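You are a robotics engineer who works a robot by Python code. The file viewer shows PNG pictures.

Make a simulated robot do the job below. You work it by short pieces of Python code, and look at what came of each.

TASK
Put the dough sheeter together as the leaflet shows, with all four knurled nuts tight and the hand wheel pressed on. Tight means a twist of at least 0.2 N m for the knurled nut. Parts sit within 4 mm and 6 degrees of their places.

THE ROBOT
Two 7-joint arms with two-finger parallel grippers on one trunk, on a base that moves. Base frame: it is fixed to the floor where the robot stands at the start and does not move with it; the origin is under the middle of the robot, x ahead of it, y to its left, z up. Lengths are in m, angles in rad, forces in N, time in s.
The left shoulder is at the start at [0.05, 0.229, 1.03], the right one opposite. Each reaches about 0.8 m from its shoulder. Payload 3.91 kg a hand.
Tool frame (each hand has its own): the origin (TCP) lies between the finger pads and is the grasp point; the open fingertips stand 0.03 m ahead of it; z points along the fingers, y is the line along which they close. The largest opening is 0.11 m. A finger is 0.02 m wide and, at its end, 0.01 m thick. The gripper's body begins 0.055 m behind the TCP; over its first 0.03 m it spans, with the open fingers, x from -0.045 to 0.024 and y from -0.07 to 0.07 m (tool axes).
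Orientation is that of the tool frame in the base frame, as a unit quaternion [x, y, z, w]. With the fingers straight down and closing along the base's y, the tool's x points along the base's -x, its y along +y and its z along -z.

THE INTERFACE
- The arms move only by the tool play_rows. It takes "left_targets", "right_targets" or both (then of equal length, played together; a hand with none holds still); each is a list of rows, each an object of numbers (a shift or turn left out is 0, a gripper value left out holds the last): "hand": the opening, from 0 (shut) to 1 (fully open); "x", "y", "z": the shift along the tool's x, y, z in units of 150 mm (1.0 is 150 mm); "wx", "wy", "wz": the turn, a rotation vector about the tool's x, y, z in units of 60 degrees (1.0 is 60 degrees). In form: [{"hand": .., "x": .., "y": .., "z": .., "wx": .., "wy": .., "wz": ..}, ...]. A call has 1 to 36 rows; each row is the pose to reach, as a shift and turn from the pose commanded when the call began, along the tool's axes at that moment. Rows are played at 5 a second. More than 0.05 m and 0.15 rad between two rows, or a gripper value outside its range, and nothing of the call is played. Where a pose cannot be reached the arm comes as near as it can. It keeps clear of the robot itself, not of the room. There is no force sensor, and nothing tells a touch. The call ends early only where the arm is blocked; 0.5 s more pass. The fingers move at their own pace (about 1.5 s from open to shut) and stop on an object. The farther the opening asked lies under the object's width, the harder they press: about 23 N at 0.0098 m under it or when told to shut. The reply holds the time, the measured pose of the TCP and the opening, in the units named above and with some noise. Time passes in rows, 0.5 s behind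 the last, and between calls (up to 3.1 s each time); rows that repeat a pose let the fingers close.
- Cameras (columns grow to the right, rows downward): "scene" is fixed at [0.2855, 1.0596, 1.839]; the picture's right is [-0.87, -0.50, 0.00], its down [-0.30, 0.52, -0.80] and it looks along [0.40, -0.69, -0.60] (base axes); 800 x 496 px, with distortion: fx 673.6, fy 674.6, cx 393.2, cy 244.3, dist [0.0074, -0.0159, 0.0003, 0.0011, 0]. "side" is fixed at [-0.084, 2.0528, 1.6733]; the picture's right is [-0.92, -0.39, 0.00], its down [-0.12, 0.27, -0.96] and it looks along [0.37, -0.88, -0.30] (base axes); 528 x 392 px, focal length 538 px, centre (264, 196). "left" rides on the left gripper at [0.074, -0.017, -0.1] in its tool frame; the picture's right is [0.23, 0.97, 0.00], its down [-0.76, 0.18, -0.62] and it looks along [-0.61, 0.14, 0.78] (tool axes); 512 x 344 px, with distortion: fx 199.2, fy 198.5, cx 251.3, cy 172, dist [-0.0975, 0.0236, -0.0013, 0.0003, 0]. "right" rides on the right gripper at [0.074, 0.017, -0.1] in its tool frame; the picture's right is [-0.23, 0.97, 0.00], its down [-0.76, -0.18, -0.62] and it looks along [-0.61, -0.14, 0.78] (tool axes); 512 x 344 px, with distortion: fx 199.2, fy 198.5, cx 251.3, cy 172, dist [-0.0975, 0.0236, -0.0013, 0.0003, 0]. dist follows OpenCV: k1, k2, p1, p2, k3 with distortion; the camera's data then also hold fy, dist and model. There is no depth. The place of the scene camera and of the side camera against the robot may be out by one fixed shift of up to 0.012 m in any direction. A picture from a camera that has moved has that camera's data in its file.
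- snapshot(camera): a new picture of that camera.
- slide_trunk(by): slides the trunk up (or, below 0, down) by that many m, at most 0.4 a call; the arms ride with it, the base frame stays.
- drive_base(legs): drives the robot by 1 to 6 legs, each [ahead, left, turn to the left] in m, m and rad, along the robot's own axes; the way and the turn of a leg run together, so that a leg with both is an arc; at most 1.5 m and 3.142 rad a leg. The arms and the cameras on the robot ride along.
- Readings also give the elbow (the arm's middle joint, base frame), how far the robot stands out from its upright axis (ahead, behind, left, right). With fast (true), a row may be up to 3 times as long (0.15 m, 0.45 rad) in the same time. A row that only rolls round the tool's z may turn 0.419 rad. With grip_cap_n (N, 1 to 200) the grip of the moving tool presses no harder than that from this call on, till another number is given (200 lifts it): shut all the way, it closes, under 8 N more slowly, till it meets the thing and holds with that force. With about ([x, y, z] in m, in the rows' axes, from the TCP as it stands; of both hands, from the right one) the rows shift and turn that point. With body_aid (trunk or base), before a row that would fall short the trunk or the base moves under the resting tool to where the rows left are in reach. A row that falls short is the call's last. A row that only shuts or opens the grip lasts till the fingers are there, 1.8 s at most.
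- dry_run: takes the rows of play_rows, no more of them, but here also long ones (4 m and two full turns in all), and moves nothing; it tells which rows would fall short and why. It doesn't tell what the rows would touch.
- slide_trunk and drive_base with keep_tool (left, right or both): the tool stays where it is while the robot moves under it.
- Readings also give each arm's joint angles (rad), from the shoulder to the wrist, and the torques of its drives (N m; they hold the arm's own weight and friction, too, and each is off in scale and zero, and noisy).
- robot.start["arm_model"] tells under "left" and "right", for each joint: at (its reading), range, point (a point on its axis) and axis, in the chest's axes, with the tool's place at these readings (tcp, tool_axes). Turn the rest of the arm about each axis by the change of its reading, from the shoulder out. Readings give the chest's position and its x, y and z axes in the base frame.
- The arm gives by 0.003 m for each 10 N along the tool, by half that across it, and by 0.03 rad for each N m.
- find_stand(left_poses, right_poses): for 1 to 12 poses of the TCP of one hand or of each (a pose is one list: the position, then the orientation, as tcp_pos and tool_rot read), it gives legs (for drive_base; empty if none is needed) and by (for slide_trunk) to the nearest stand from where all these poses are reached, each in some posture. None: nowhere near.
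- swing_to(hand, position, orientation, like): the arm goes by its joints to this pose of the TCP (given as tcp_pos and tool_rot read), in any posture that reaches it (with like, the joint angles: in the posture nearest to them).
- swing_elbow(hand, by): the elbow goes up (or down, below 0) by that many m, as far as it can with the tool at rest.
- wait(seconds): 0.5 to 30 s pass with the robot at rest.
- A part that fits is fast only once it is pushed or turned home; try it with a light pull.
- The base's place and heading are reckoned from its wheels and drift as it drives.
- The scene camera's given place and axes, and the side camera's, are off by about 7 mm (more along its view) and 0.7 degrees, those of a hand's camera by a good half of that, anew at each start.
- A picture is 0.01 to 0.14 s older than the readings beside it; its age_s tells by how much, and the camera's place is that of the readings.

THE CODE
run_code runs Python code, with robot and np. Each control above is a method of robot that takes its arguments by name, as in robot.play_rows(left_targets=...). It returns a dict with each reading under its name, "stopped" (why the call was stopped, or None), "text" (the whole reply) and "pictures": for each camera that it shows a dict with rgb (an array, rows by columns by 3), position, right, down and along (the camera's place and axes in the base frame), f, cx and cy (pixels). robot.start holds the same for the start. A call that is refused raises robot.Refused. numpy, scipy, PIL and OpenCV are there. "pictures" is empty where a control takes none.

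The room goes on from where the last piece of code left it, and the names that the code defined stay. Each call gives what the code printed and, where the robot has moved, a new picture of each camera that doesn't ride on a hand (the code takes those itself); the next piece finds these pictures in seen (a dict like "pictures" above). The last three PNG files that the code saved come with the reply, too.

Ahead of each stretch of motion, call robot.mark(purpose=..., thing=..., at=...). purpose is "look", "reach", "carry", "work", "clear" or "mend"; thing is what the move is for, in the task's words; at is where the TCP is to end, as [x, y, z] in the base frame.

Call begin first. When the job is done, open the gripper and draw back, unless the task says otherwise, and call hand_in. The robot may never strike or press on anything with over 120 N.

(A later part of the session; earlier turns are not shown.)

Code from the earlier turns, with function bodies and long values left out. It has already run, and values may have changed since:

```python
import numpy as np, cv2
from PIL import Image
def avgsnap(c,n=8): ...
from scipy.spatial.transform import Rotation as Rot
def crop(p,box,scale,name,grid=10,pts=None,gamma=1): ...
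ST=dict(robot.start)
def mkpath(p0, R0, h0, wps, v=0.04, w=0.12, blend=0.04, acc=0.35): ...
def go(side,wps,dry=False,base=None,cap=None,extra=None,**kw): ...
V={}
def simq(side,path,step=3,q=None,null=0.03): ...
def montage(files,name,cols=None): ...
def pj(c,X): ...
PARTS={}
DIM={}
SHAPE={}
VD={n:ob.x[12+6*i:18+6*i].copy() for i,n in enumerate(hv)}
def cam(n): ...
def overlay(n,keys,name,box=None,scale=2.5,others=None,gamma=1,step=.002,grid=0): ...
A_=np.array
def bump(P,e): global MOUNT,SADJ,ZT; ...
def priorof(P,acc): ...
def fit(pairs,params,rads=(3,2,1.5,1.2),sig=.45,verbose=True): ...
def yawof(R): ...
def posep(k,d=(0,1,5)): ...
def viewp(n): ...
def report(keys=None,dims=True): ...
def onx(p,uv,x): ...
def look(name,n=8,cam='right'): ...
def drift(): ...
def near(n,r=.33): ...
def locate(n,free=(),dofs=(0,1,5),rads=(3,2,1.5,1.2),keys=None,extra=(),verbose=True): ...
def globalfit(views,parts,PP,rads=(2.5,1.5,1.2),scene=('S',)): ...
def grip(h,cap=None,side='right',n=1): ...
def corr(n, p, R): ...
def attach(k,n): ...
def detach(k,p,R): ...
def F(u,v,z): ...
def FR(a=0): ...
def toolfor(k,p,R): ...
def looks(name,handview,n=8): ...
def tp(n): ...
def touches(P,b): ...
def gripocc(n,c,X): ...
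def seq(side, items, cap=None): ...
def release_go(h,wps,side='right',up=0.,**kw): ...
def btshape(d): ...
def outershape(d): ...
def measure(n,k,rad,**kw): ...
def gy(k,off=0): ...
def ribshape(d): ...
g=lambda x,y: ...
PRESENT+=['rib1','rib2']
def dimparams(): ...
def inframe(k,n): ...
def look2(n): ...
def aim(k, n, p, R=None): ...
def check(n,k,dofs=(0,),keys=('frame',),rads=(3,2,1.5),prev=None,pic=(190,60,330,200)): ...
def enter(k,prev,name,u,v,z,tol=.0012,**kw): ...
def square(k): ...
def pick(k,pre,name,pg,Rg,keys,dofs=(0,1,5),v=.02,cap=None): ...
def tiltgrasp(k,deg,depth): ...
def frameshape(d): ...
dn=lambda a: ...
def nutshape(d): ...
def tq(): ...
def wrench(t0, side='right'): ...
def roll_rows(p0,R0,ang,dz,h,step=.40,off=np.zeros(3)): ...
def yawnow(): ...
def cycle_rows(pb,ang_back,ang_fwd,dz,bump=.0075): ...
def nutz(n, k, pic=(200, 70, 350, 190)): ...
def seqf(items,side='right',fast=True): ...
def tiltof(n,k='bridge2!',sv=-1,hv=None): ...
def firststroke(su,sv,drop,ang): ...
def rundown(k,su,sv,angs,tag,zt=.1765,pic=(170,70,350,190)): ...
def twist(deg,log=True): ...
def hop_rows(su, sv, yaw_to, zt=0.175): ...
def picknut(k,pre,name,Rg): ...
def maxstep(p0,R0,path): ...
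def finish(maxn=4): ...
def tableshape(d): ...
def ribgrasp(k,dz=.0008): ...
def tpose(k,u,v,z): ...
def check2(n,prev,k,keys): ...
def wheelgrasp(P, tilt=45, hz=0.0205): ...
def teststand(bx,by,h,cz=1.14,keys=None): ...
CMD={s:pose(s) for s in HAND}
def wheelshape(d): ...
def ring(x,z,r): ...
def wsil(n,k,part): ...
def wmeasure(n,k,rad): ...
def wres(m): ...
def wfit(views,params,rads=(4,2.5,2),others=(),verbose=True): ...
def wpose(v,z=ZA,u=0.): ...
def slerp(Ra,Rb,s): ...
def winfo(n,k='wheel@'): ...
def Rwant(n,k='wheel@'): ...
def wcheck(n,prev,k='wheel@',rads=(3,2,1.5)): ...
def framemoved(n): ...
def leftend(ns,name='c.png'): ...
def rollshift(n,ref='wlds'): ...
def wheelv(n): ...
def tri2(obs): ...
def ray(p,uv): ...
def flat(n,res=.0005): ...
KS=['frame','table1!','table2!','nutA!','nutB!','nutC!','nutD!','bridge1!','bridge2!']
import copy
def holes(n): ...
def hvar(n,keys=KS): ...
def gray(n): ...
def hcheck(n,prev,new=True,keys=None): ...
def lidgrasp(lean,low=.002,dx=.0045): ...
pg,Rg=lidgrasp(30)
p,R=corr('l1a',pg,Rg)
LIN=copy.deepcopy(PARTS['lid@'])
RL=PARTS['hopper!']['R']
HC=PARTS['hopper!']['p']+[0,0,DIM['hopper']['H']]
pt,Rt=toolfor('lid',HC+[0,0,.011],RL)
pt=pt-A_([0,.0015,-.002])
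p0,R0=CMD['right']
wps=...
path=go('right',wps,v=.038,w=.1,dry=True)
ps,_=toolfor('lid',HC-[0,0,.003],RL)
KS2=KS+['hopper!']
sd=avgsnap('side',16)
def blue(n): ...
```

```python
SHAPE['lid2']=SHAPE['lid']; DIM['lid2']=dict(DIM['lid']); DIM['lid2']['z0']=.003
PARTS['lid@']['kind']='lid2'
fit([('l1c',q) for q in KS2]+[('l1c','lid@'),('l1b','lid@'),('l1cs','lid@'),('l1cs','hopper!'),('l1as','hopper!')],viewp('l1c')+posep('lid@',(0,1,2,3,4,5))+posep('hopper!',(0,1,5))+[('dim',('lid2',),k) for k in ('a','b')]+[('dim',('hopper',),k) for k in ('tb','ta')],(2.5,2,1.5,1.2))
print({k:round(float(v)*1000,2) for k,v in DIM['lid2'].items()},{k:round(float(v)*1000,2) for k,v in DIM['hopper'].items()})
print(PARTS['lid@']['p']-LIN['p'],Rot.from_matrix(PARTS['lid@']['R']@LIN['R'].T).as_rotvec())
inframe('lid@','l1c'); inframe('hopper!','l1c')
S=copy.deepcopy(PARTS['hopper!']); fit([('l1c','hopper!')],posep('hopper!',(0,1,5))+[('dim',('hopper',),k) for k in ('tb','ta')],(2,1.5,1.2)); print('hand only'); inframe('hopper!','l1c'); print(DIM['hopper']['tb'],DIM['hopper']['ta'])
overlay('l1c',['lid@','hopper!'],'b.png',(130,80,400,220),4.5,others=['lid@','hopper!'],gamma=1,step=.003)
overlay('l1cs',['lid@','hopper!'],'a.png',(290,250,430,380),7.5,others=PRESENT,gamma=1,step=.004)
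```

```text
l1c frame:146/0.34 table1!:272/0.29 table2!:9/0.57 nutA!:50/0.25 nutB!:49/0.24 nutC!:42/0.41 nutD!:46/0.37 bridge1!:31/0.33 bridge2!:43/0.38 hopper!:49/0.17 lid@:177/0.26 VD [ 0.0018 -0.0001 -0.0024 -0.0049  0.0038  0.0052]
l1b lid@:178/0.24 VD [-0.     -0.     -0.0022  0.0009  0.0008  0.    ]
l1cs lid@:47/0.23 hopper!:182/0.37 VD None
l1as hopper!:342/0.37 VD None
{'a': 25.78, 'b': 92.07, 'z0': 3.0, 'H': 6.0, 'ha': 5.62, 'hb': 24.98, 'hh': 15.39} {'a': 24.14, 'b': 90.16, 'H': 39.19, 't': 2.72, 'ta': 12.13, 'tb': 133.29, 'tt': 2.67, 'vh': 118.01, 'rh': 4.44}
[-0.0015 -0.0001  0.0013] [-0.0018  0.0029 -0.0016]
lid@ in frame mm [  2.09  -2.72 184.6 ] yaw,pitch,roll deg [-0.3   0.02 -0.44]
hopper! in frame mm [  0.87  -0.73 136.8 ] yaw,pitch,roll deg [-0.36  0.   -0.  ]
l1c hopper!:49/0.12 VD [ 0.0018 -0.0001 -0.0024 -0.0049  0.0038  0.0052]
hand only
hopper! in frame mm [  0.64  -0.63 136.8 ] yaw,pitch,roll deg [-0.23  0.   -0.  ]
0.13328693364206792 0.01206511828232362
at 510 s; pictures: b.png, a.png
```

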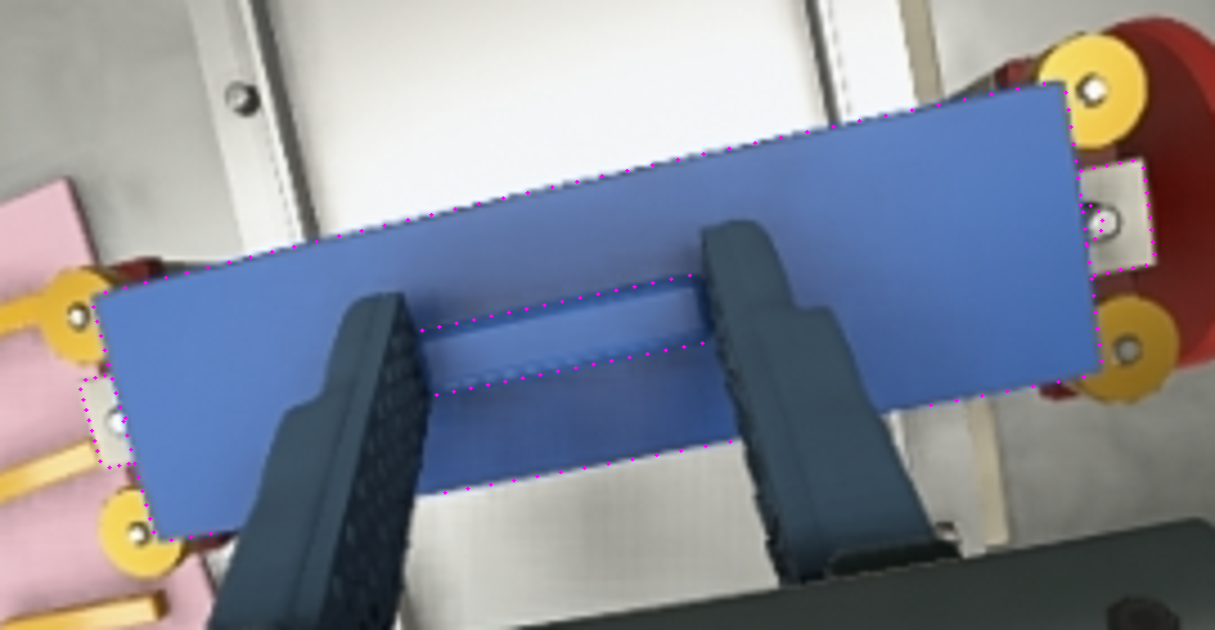

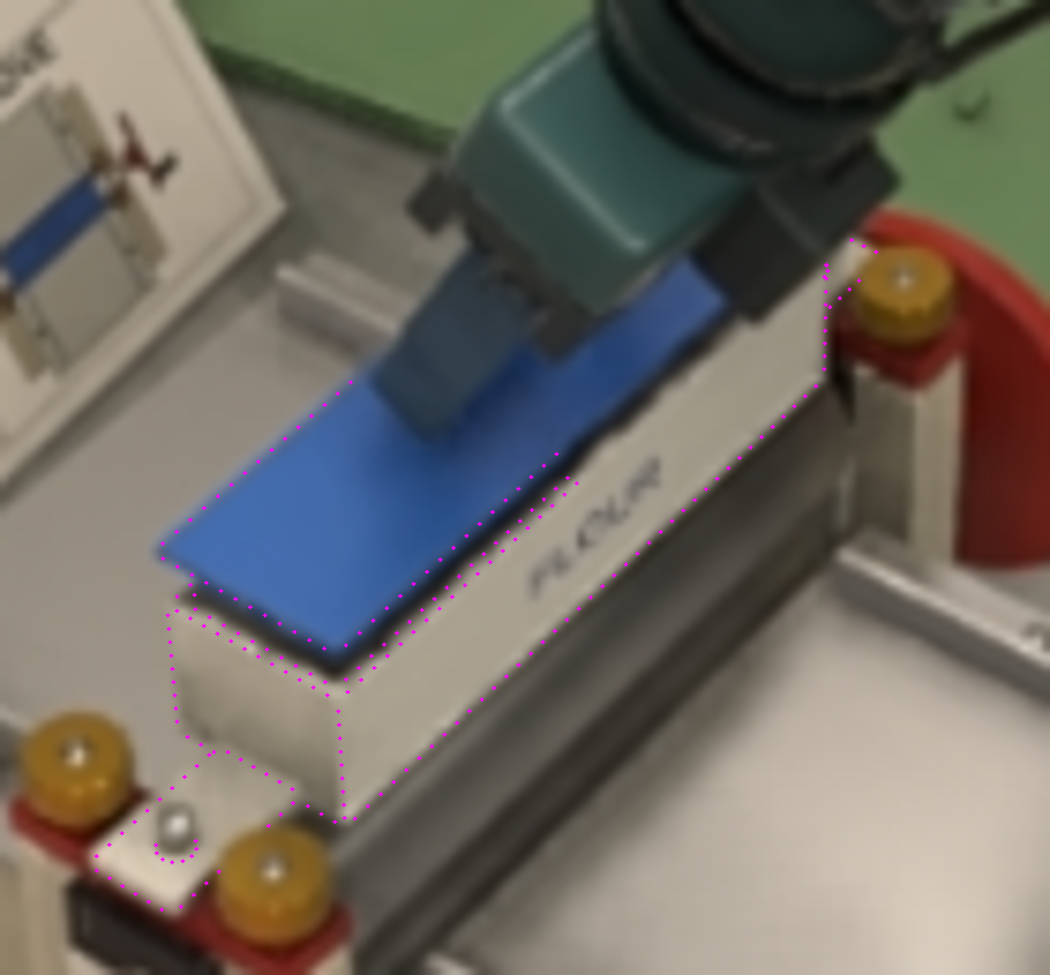

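```python
LIN=copy.deepcopy(PARTS['lid@']); RL=FR(np.radians(-.3)); PARTS['hopper!']['p']=F(.00075,-.0007,.1368); PARTS['hopper!']['R']=RL
p,R=aim('lid@','l1c',F(.00075,-.0007,.178),RL); print((p-CMD['right'][0])*1000,Rot.from_matrix(R@CMD['right'][1].T).as_rotvec()*1000)
go('right',[(p,R)],v=.005); drift(); tq(); T0=np.array(ST['right_joint torques'])
def lcheck(n,prev):
    look2(n); V[n]['sp']=(.003,.006); looks(n+'s',n,24); VD[n]=VD[prev].copy(); PARTS['lid@']=copy.deepcopy(LIN)
    fit([(n,q) for q in KS2],viewp(n),(3,2,1.5,1.2)); inframe('lid@',n)
    fit([(n,'lid@')],posep('lid@',(0,1,2,3,4,5)),(2,1.5,1.2)); print('slip',np.round((PARTS['lid@']['p']-LIN['p'])*1000,2),np.round(Rot.from_matrix(PARTS['lid@']['R']@LIN['R'].T).as_rotvec()*1000,1)); inframe('lid@',n); PARTS['lid@']=copy.deepcopy(LIN)
    crop(V[n+'s'],(300,270,410,370),8,'/tmp/c/m0.bmp',grid=0); crop(avgsnap('side',16),(208,185,263,235),16,'/tmp/c/m1.bmp',grid=0); montage(['/tmp/c/m0.bmp','/tmp/c/m1.bmp'],'a.png')
lcheck('l1d','l1c')
```

```text
[-1.1657  1.8223 -6.6031] [ 7.5931 -1.1676  0.0447]
reading-cmd mm [ 1.3  0.2 -2. ] mrad [-3.   7.7 -6.2]
q7 1.707 torques [17.42, 1.34, 3.24, -2.85, -0.46, 0.17, 0.23] gap 0.0492
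l1d frame:151/0.31 table1!:284/0.26 table2!:13/0.59 nutA!:59/0.28 nutB!:55/0.27 nutC!:51/0.40 nutD!:48/0.42 bridge1!:39/0.57 bridge2!:44/0.45 hopper!:64/0.13 VD [ 0.0007  0.0002 -0.0021 -0.0079  0.0088 -0.004 ]
lid@ in frame mm [ -0.58  -0.79 178.25] yaw,pitch,roll deg [-0.83  0.27 -0.2 ]
l1d lid@:178/0.16 VD [ 0.0007  0.0002 -0.0021 -0.0079  0.0088 -0.004 ]
slip [ 0.17 -0.22 -0.09] [ -2.6 -17.2  -1.7]
lid@ in frame mm [ -0.47  -0.56 178.42] yaw,pitch,roll deg [-0.82  1.26 -0.36]
at 512 s; pictures: scene, side, a.png
```

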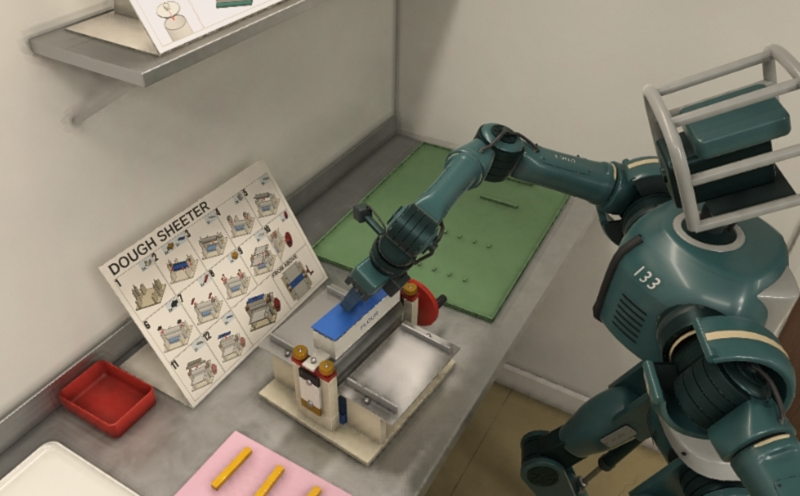

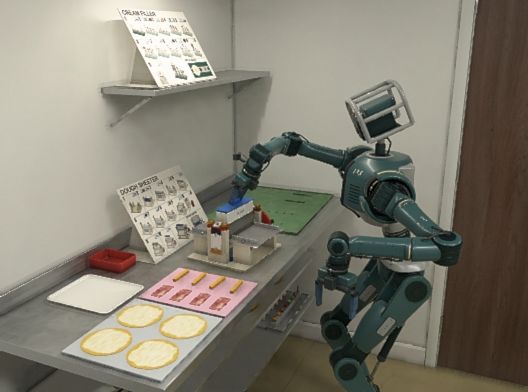

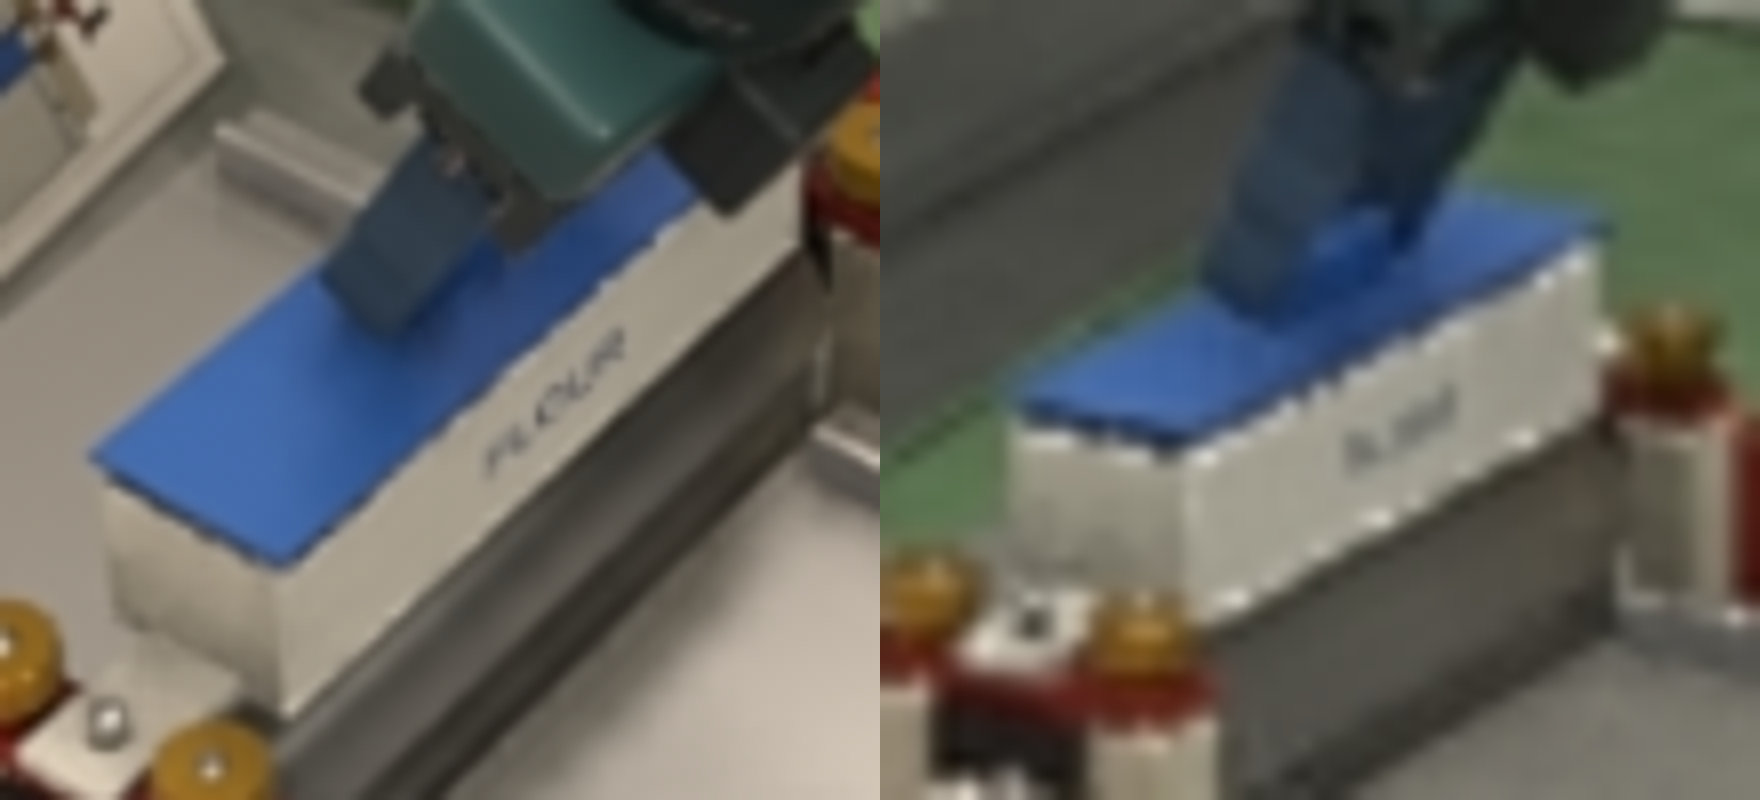

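```python
p,R=aim('lid@','l1d',F(.0006,-.0007,.1765),FR(np.radians(-.38))); print((p-CMD['right'][0])*1000,Rot.from_matrix(R@CMD['right'][1].T).as_rotvec()*1000)
go('right',[(p,R)],v=.003); drift(); tq(); wrench(T0)
lcheck('l1e','l1d')
```

```text
[ 0.9567 -0.2546 -1.8007] [ 2.9993 -5.0266  7.9019]
reading-cmd mm [ 1.2  0.7 -2.2] mrad [-3.3  4.3 -3. ]
q7 1.709 torques [17.54, 2.32, 3.47, -2.75, -0.57, 0.07, 0.31] gap 0.0492
wrench [-0.3  1.  -0.3] [-0.28  0.02 -0.08]
l1e frame:155/0.31 table1!:282/0.30 table2!:14/0.51 nutA!:61/0.30 nutB!:58/0.22 nutC!:47/0.43 nutD!:49/0.31 bridge1!:42/0.59 bridge2!:44/0.32 hopper!:63/0.17 VD [ 0.0002  0.0013 -0.0025 -0.0063  0.0073 -0.0025]
lid@ in frame mm [  0.12   0.41 176.2 ] yaw,pitch,roll deg [-0.29 -0.08  0.1 ]
l1e lid@:178/0.14 VD [ 0.0002  0.0013 -0.0025 -0.0063  0.0073 -0.0025]
slip [ 0.19 -0.33 -0.1 ] [ -4.6 -16.8  -2.9]
lid@ in frame mm [  0.23   0.74 176.39] yaw,pitch,roll deg [-0.28  0.88 -0.21]
at 512 s; pictures: scene, side, a.png
```

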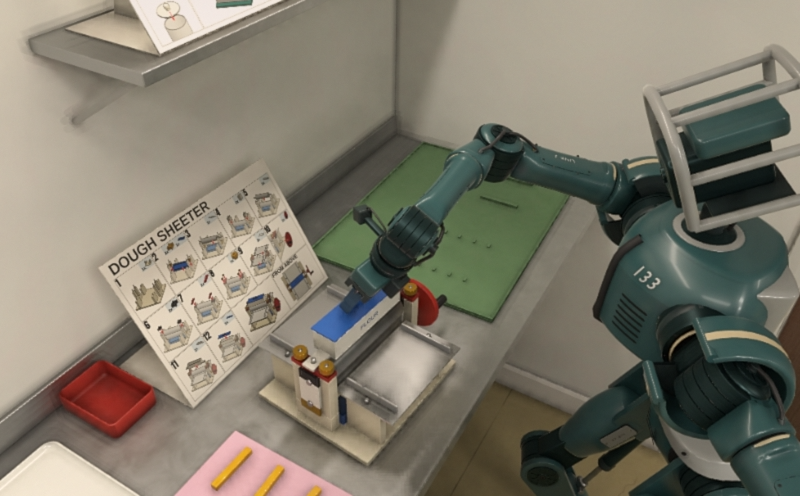

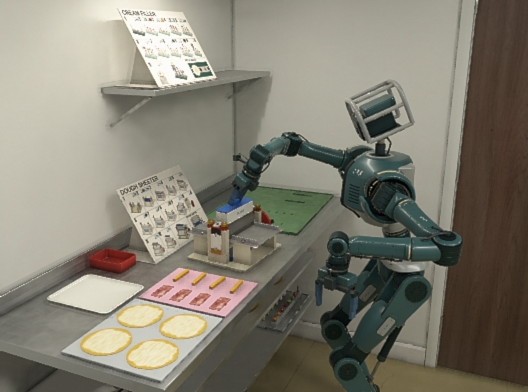

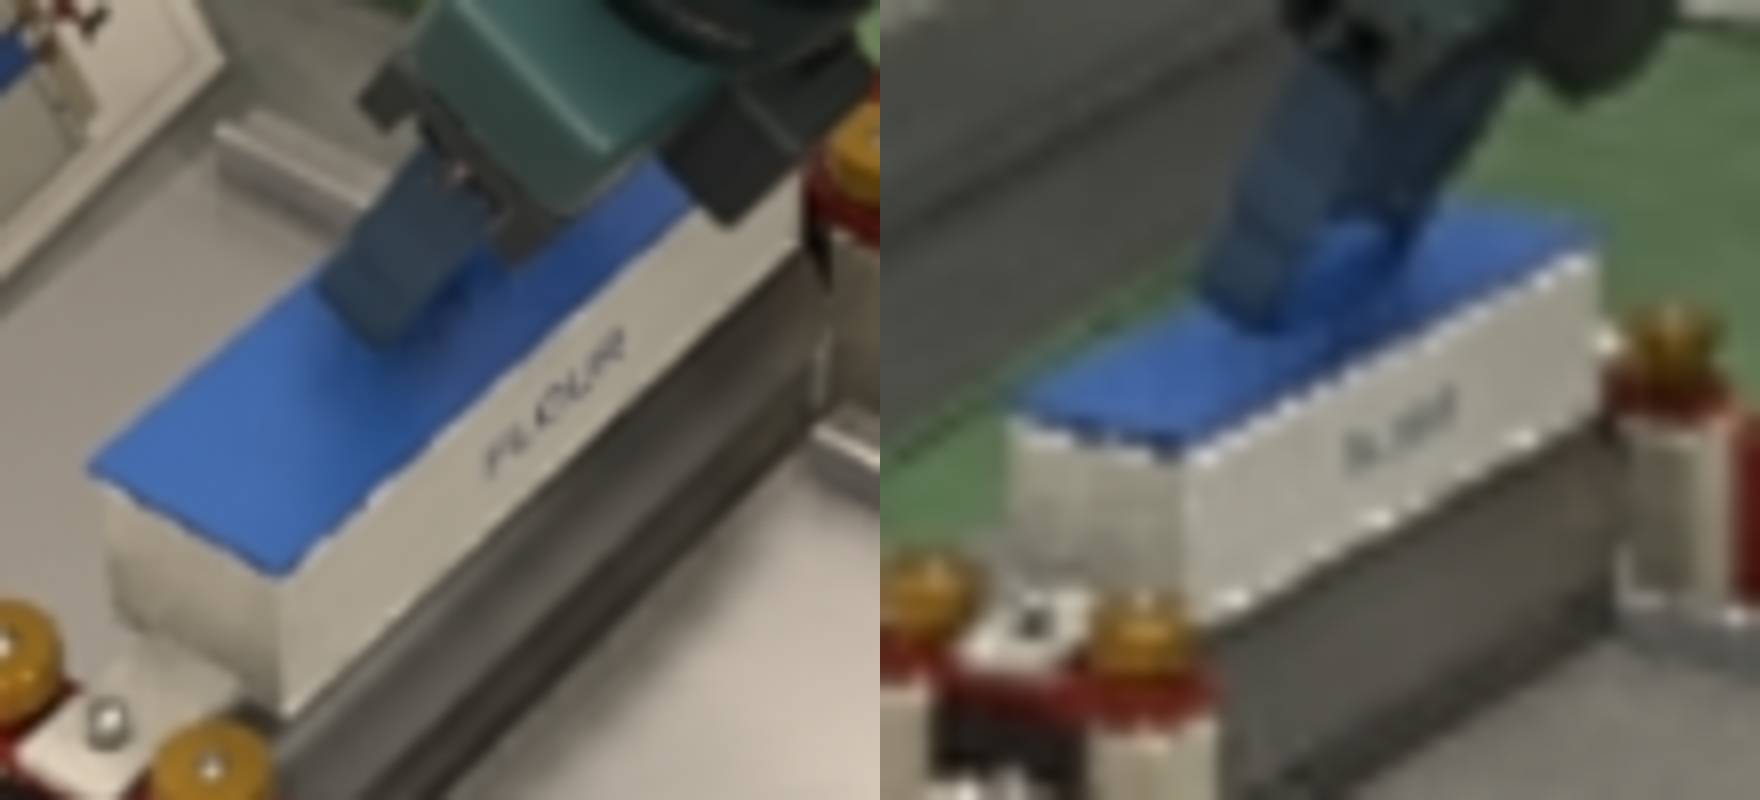

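```python
p0,R0=CMD['right']; d=FR()@A_([.0005,-.0011,0]); T0=np.array(ST['right_joint torques'])
go('right',[(p0+d+[0,0,-.0004],R0),(p0+d+[0,0,-.0037],R0)],v=.002,blend=.0005); drift(); tq(); wrench(T0)
lcheck('l1f','l1e')
```

```text
reading-cmd mm [ 1.5  1.7 -0.7] mrad [-5.9  2.5 -1.5]
q7 1.710 torques [16.85, 1.0, 3.1, -2.78, -0.46, 0.17, 0.33] gap 0.0492
wrench [ 0.5 -1.7  1.2] [0.34 0.09 0.22]
l1f frame:157/0.33 table1!:286/0.30 table2!:13/0.62 nutA!:61/0.29 nutB!:59/0.28 nutC!:49/0.39 nutD!:51/0.23 bridge1!:41/0.50 bridge2!:48/0.39 hopper!:69/0.20 VD [ 0.0004  0.0012 -0.0012 -0.0067  0.0071 -0.0029]
lid@ in frame mm [  0.79  -0.74 173.77] yaw,pitch,roll deg [-0.31 -0.09  0.08]
l1f lid@:177/0.14 VD [ 0.0004  0.0012 -0.0012 -0.0067  0.0071 -0.0029]
slip [ 0.2  -0.38 -0.1 ] [ -5.3 -16.   -3.5]
lid@ in frame mm [  0.92  -0.36 173.96] yaw,pitch,roll deg [-0.29  0.83 -0.28]
at 514 s; pictures: scene, side, a.png
```

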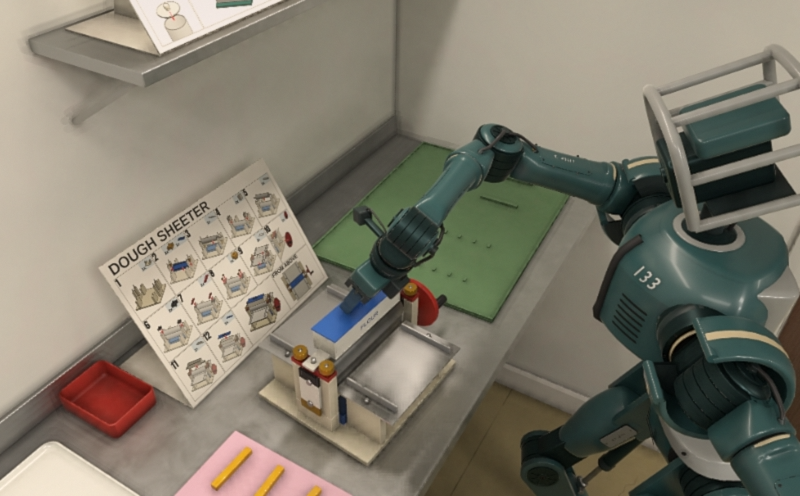

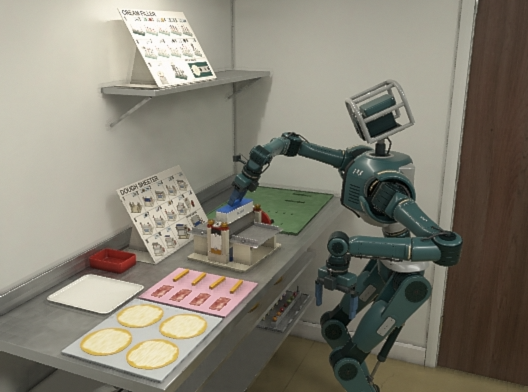

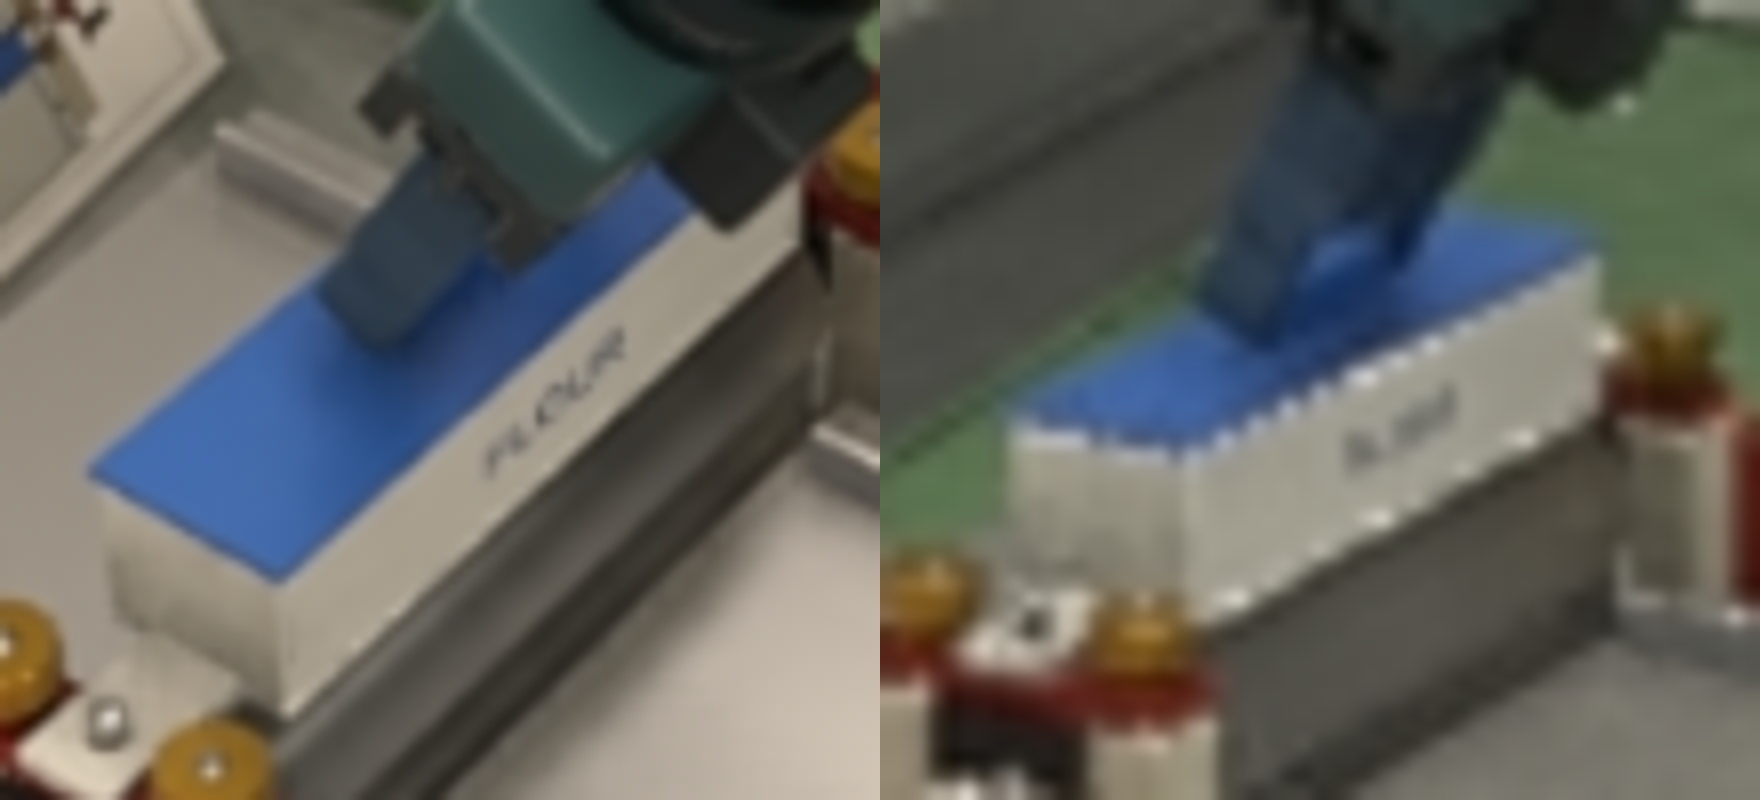

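```python
p0,R0=CMD['right']; pe=p0+A_([-.085,-.05,.125])
robot.mark(purpose='clear',thing='lid',at=[float(a) for a in pe])
wps=[(p0+A_([-.012,0,.045]),R0,.65),(pe,R0,1.)]
simq('right',mkpath(p0,R0,.62,wps,v=.03),3)
release_go(.62,wps,v=.03); drift(); tq()
detach('lid',F(.0008,-.0006,.1738),FR(np.radians(-.3))); PARTS['lid!']['kind']='lid2'
look2('fin'); V['fin']['sp']=(.003,.006); looks('fins','fin',32)
fit([('fin',q) for q in KS2],viewp('fin'),(4,3,2,1.5,1.2))
fit([('fin','lid!'),('fins','lid!')],posep('lid!',(0,1,2,3,4,5)),(2.5,2,1.5,1.2)); inframe('lid!','fin')
framemoved('fins')
crop(V['fin'],(80,0,432,230),3.6,'b.png',grid=0)
crop(V['fins'],(245,255,475,475),5,'a.png',grid=0)
crop(avgsnap('side',16),(185,185,290,280),11,'c.png',grid=0)
```

```text
[0.73  0.351 1.095] e 0.0000 [ 1.92 -0.02 -1.68  1.2  -1.73  1.67  1.72] elb [0.64 0.06 1.24]
[0.707 0.342 1.147] e 0.0000 [ 2.05 -0.02 -1.68  1.22 -1.61  1.72  1.72] elb [0.62 0.05 1.28]
[0.657 0.309 1.203] e 0.0000 [ 2.24  0.05 -1.66  1.37 -1.43  1.78  1.8 ] elb [0.6  0.02 1.33]
[0.646 0.301 1.215] e 0.0000 [ 2.3   0.06 -1.69  1.4  -1.36  1.77  1.81] elb [0.59 0.01 1.35]
reading-cmd mm [ 3.1  3.  -2. ] mrad [-5.8  4.4 -1.6]
q7 1.798 torques [12.89, 3.94, 2.75, -4.96, -0.52, 0.11, 0.24] gap 0.1081
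fin frame:219/0.33 table1!:180/0.22 table2!:221/0.24 nutA!:44/0.40 nutB!:50/0.33 nutC!:38/0.24 nutD!:44/0.24 bridge1!:46/0.35 bridge2!:67/0.44 hopper!:115/0.18 VD [ 0.0014  0.002  -0.0021 -0.0049  0.0043 -0.0023]
fin lid!:148/0.15 VD [ 0.0014  0.002  -0.0021 -0.0049  0.0043 -0.0023]
fins lid!:138/0.08 VD None
lid! in frame mm [  0.6   -0.77 172.91] yaw,pitch,roll deg [-0.53 -2.49 -0.35]
frame shift mm [0.08 0.06 0.  ] deg -0.05
at 517 s; pictures: scene, side, b.png, a.png, c.png
```

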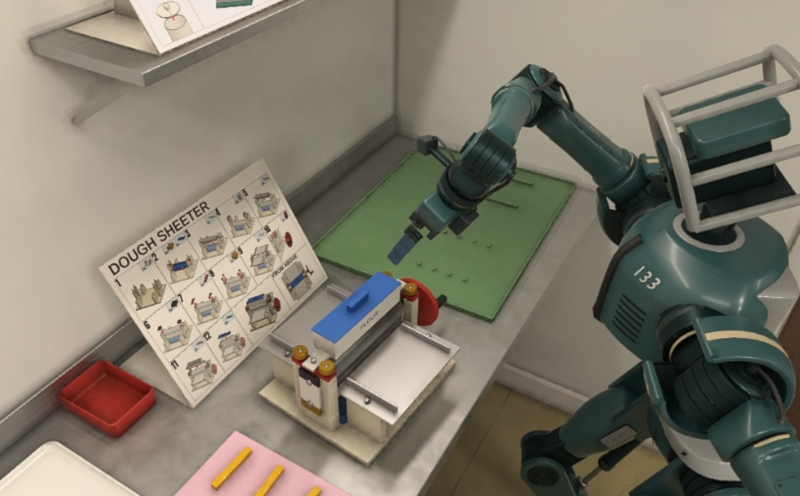

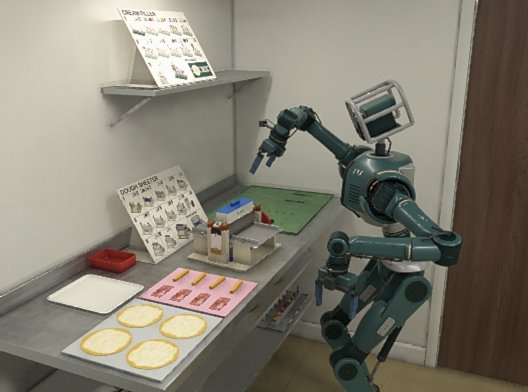

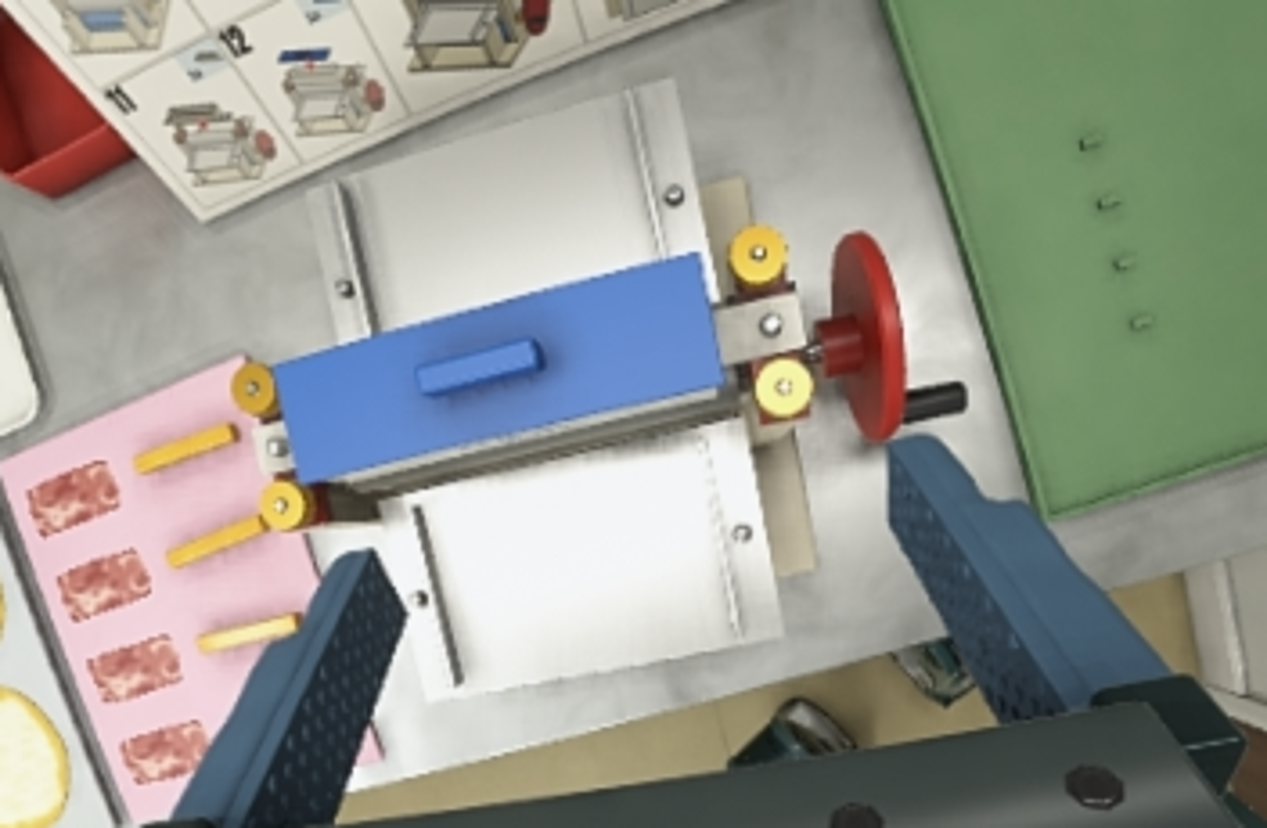

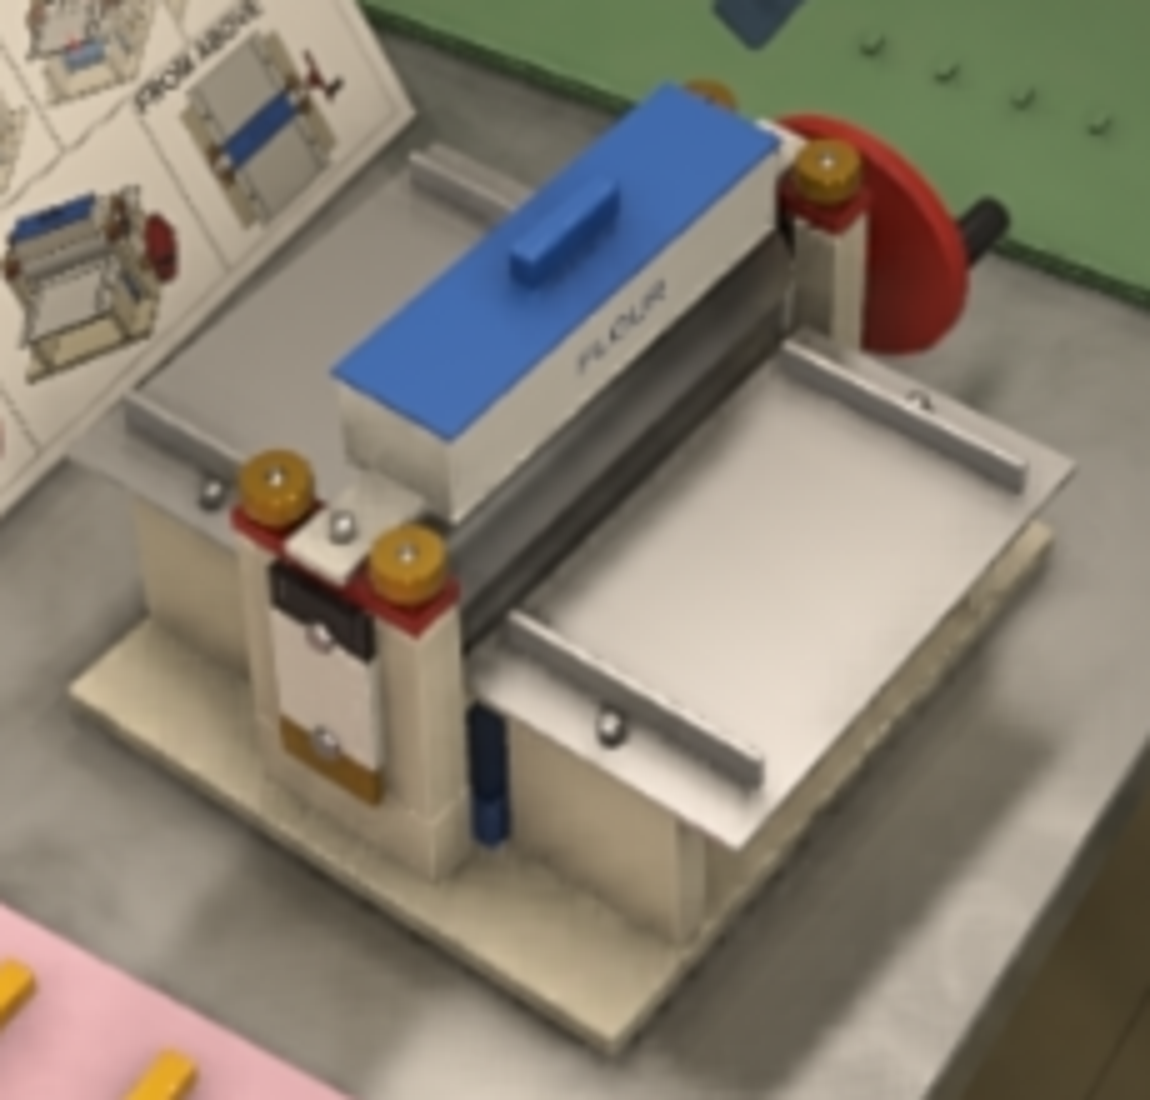

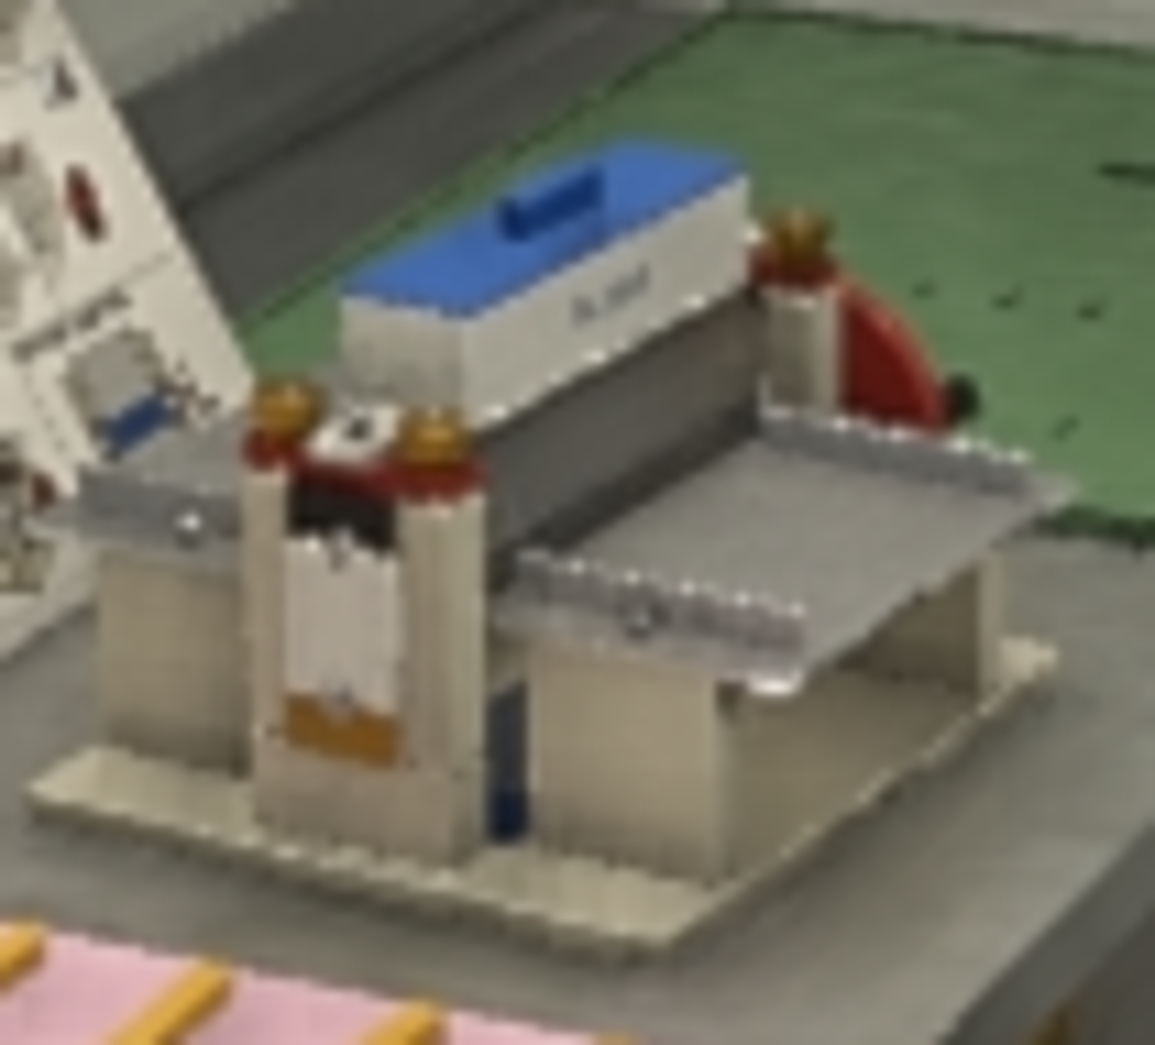

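```python
def g(p): return p['rgb'].astype(float).mean(2)
def bl(p): a=p['rgb'].astype(float); return np.clip((a[...,2]-a[...,0]+25),0,130)*1.9
crop(dict(rgb=np.stack([bl(V['l1fs']),bl(V['fins']),bl(V['fins'])],-1)),(300,270,410,350),9,'a.png',grid=0)
# plate corners for a level lid of 3 mm
PARTS['lid!']['p']=F(.0008,-.0006,.1736); PARTS['lid!']['R']=FR(np.radians(-.35))
d=DIM['lid2']; C=A_([[su*d['a'],sv*d['b'],z] for su in(1,-1) for sv in(1,-1) for z in(.006,.003)]+[[su*d['ha'],sv*d['hb'],z] for su in(1,-1) for sv in(1,-1) for z in(.0214,)])@PARTS['lid!']['R'].T+PARTS['lid!']['p']
crop(V['fins'],(300,262,410,352),10,'/tmp/c/m0.bmp',grid=0,pts=pj(cam('fins'),C)); crop(V['fin'],(145,55,295,145),7.3,'/tmp/c/m1.bmp',grid=0,pts=pj(cam('fin'),C)); montage(['/tmp/c/m0.bmp','/tmp/c/m1.bmp'],'b.png',1)
V['fins']['parts']=list(PRESENT); print('wheel v',wheelv('fins'))
s0=robot.start['pictures']['scene']; A=g(s0); B=g(V['fins']); A=A*np.median(B)/np.median(A)
Image.fromarray(np.clip(np.stack([A,B,B],-1),0,255).astype(np.uint8)).resize((1400,868)).save('c.png')
```

```text
wheel v -153.56411214639797
at 517 s; pictures: a.png, b.png, c.png
```

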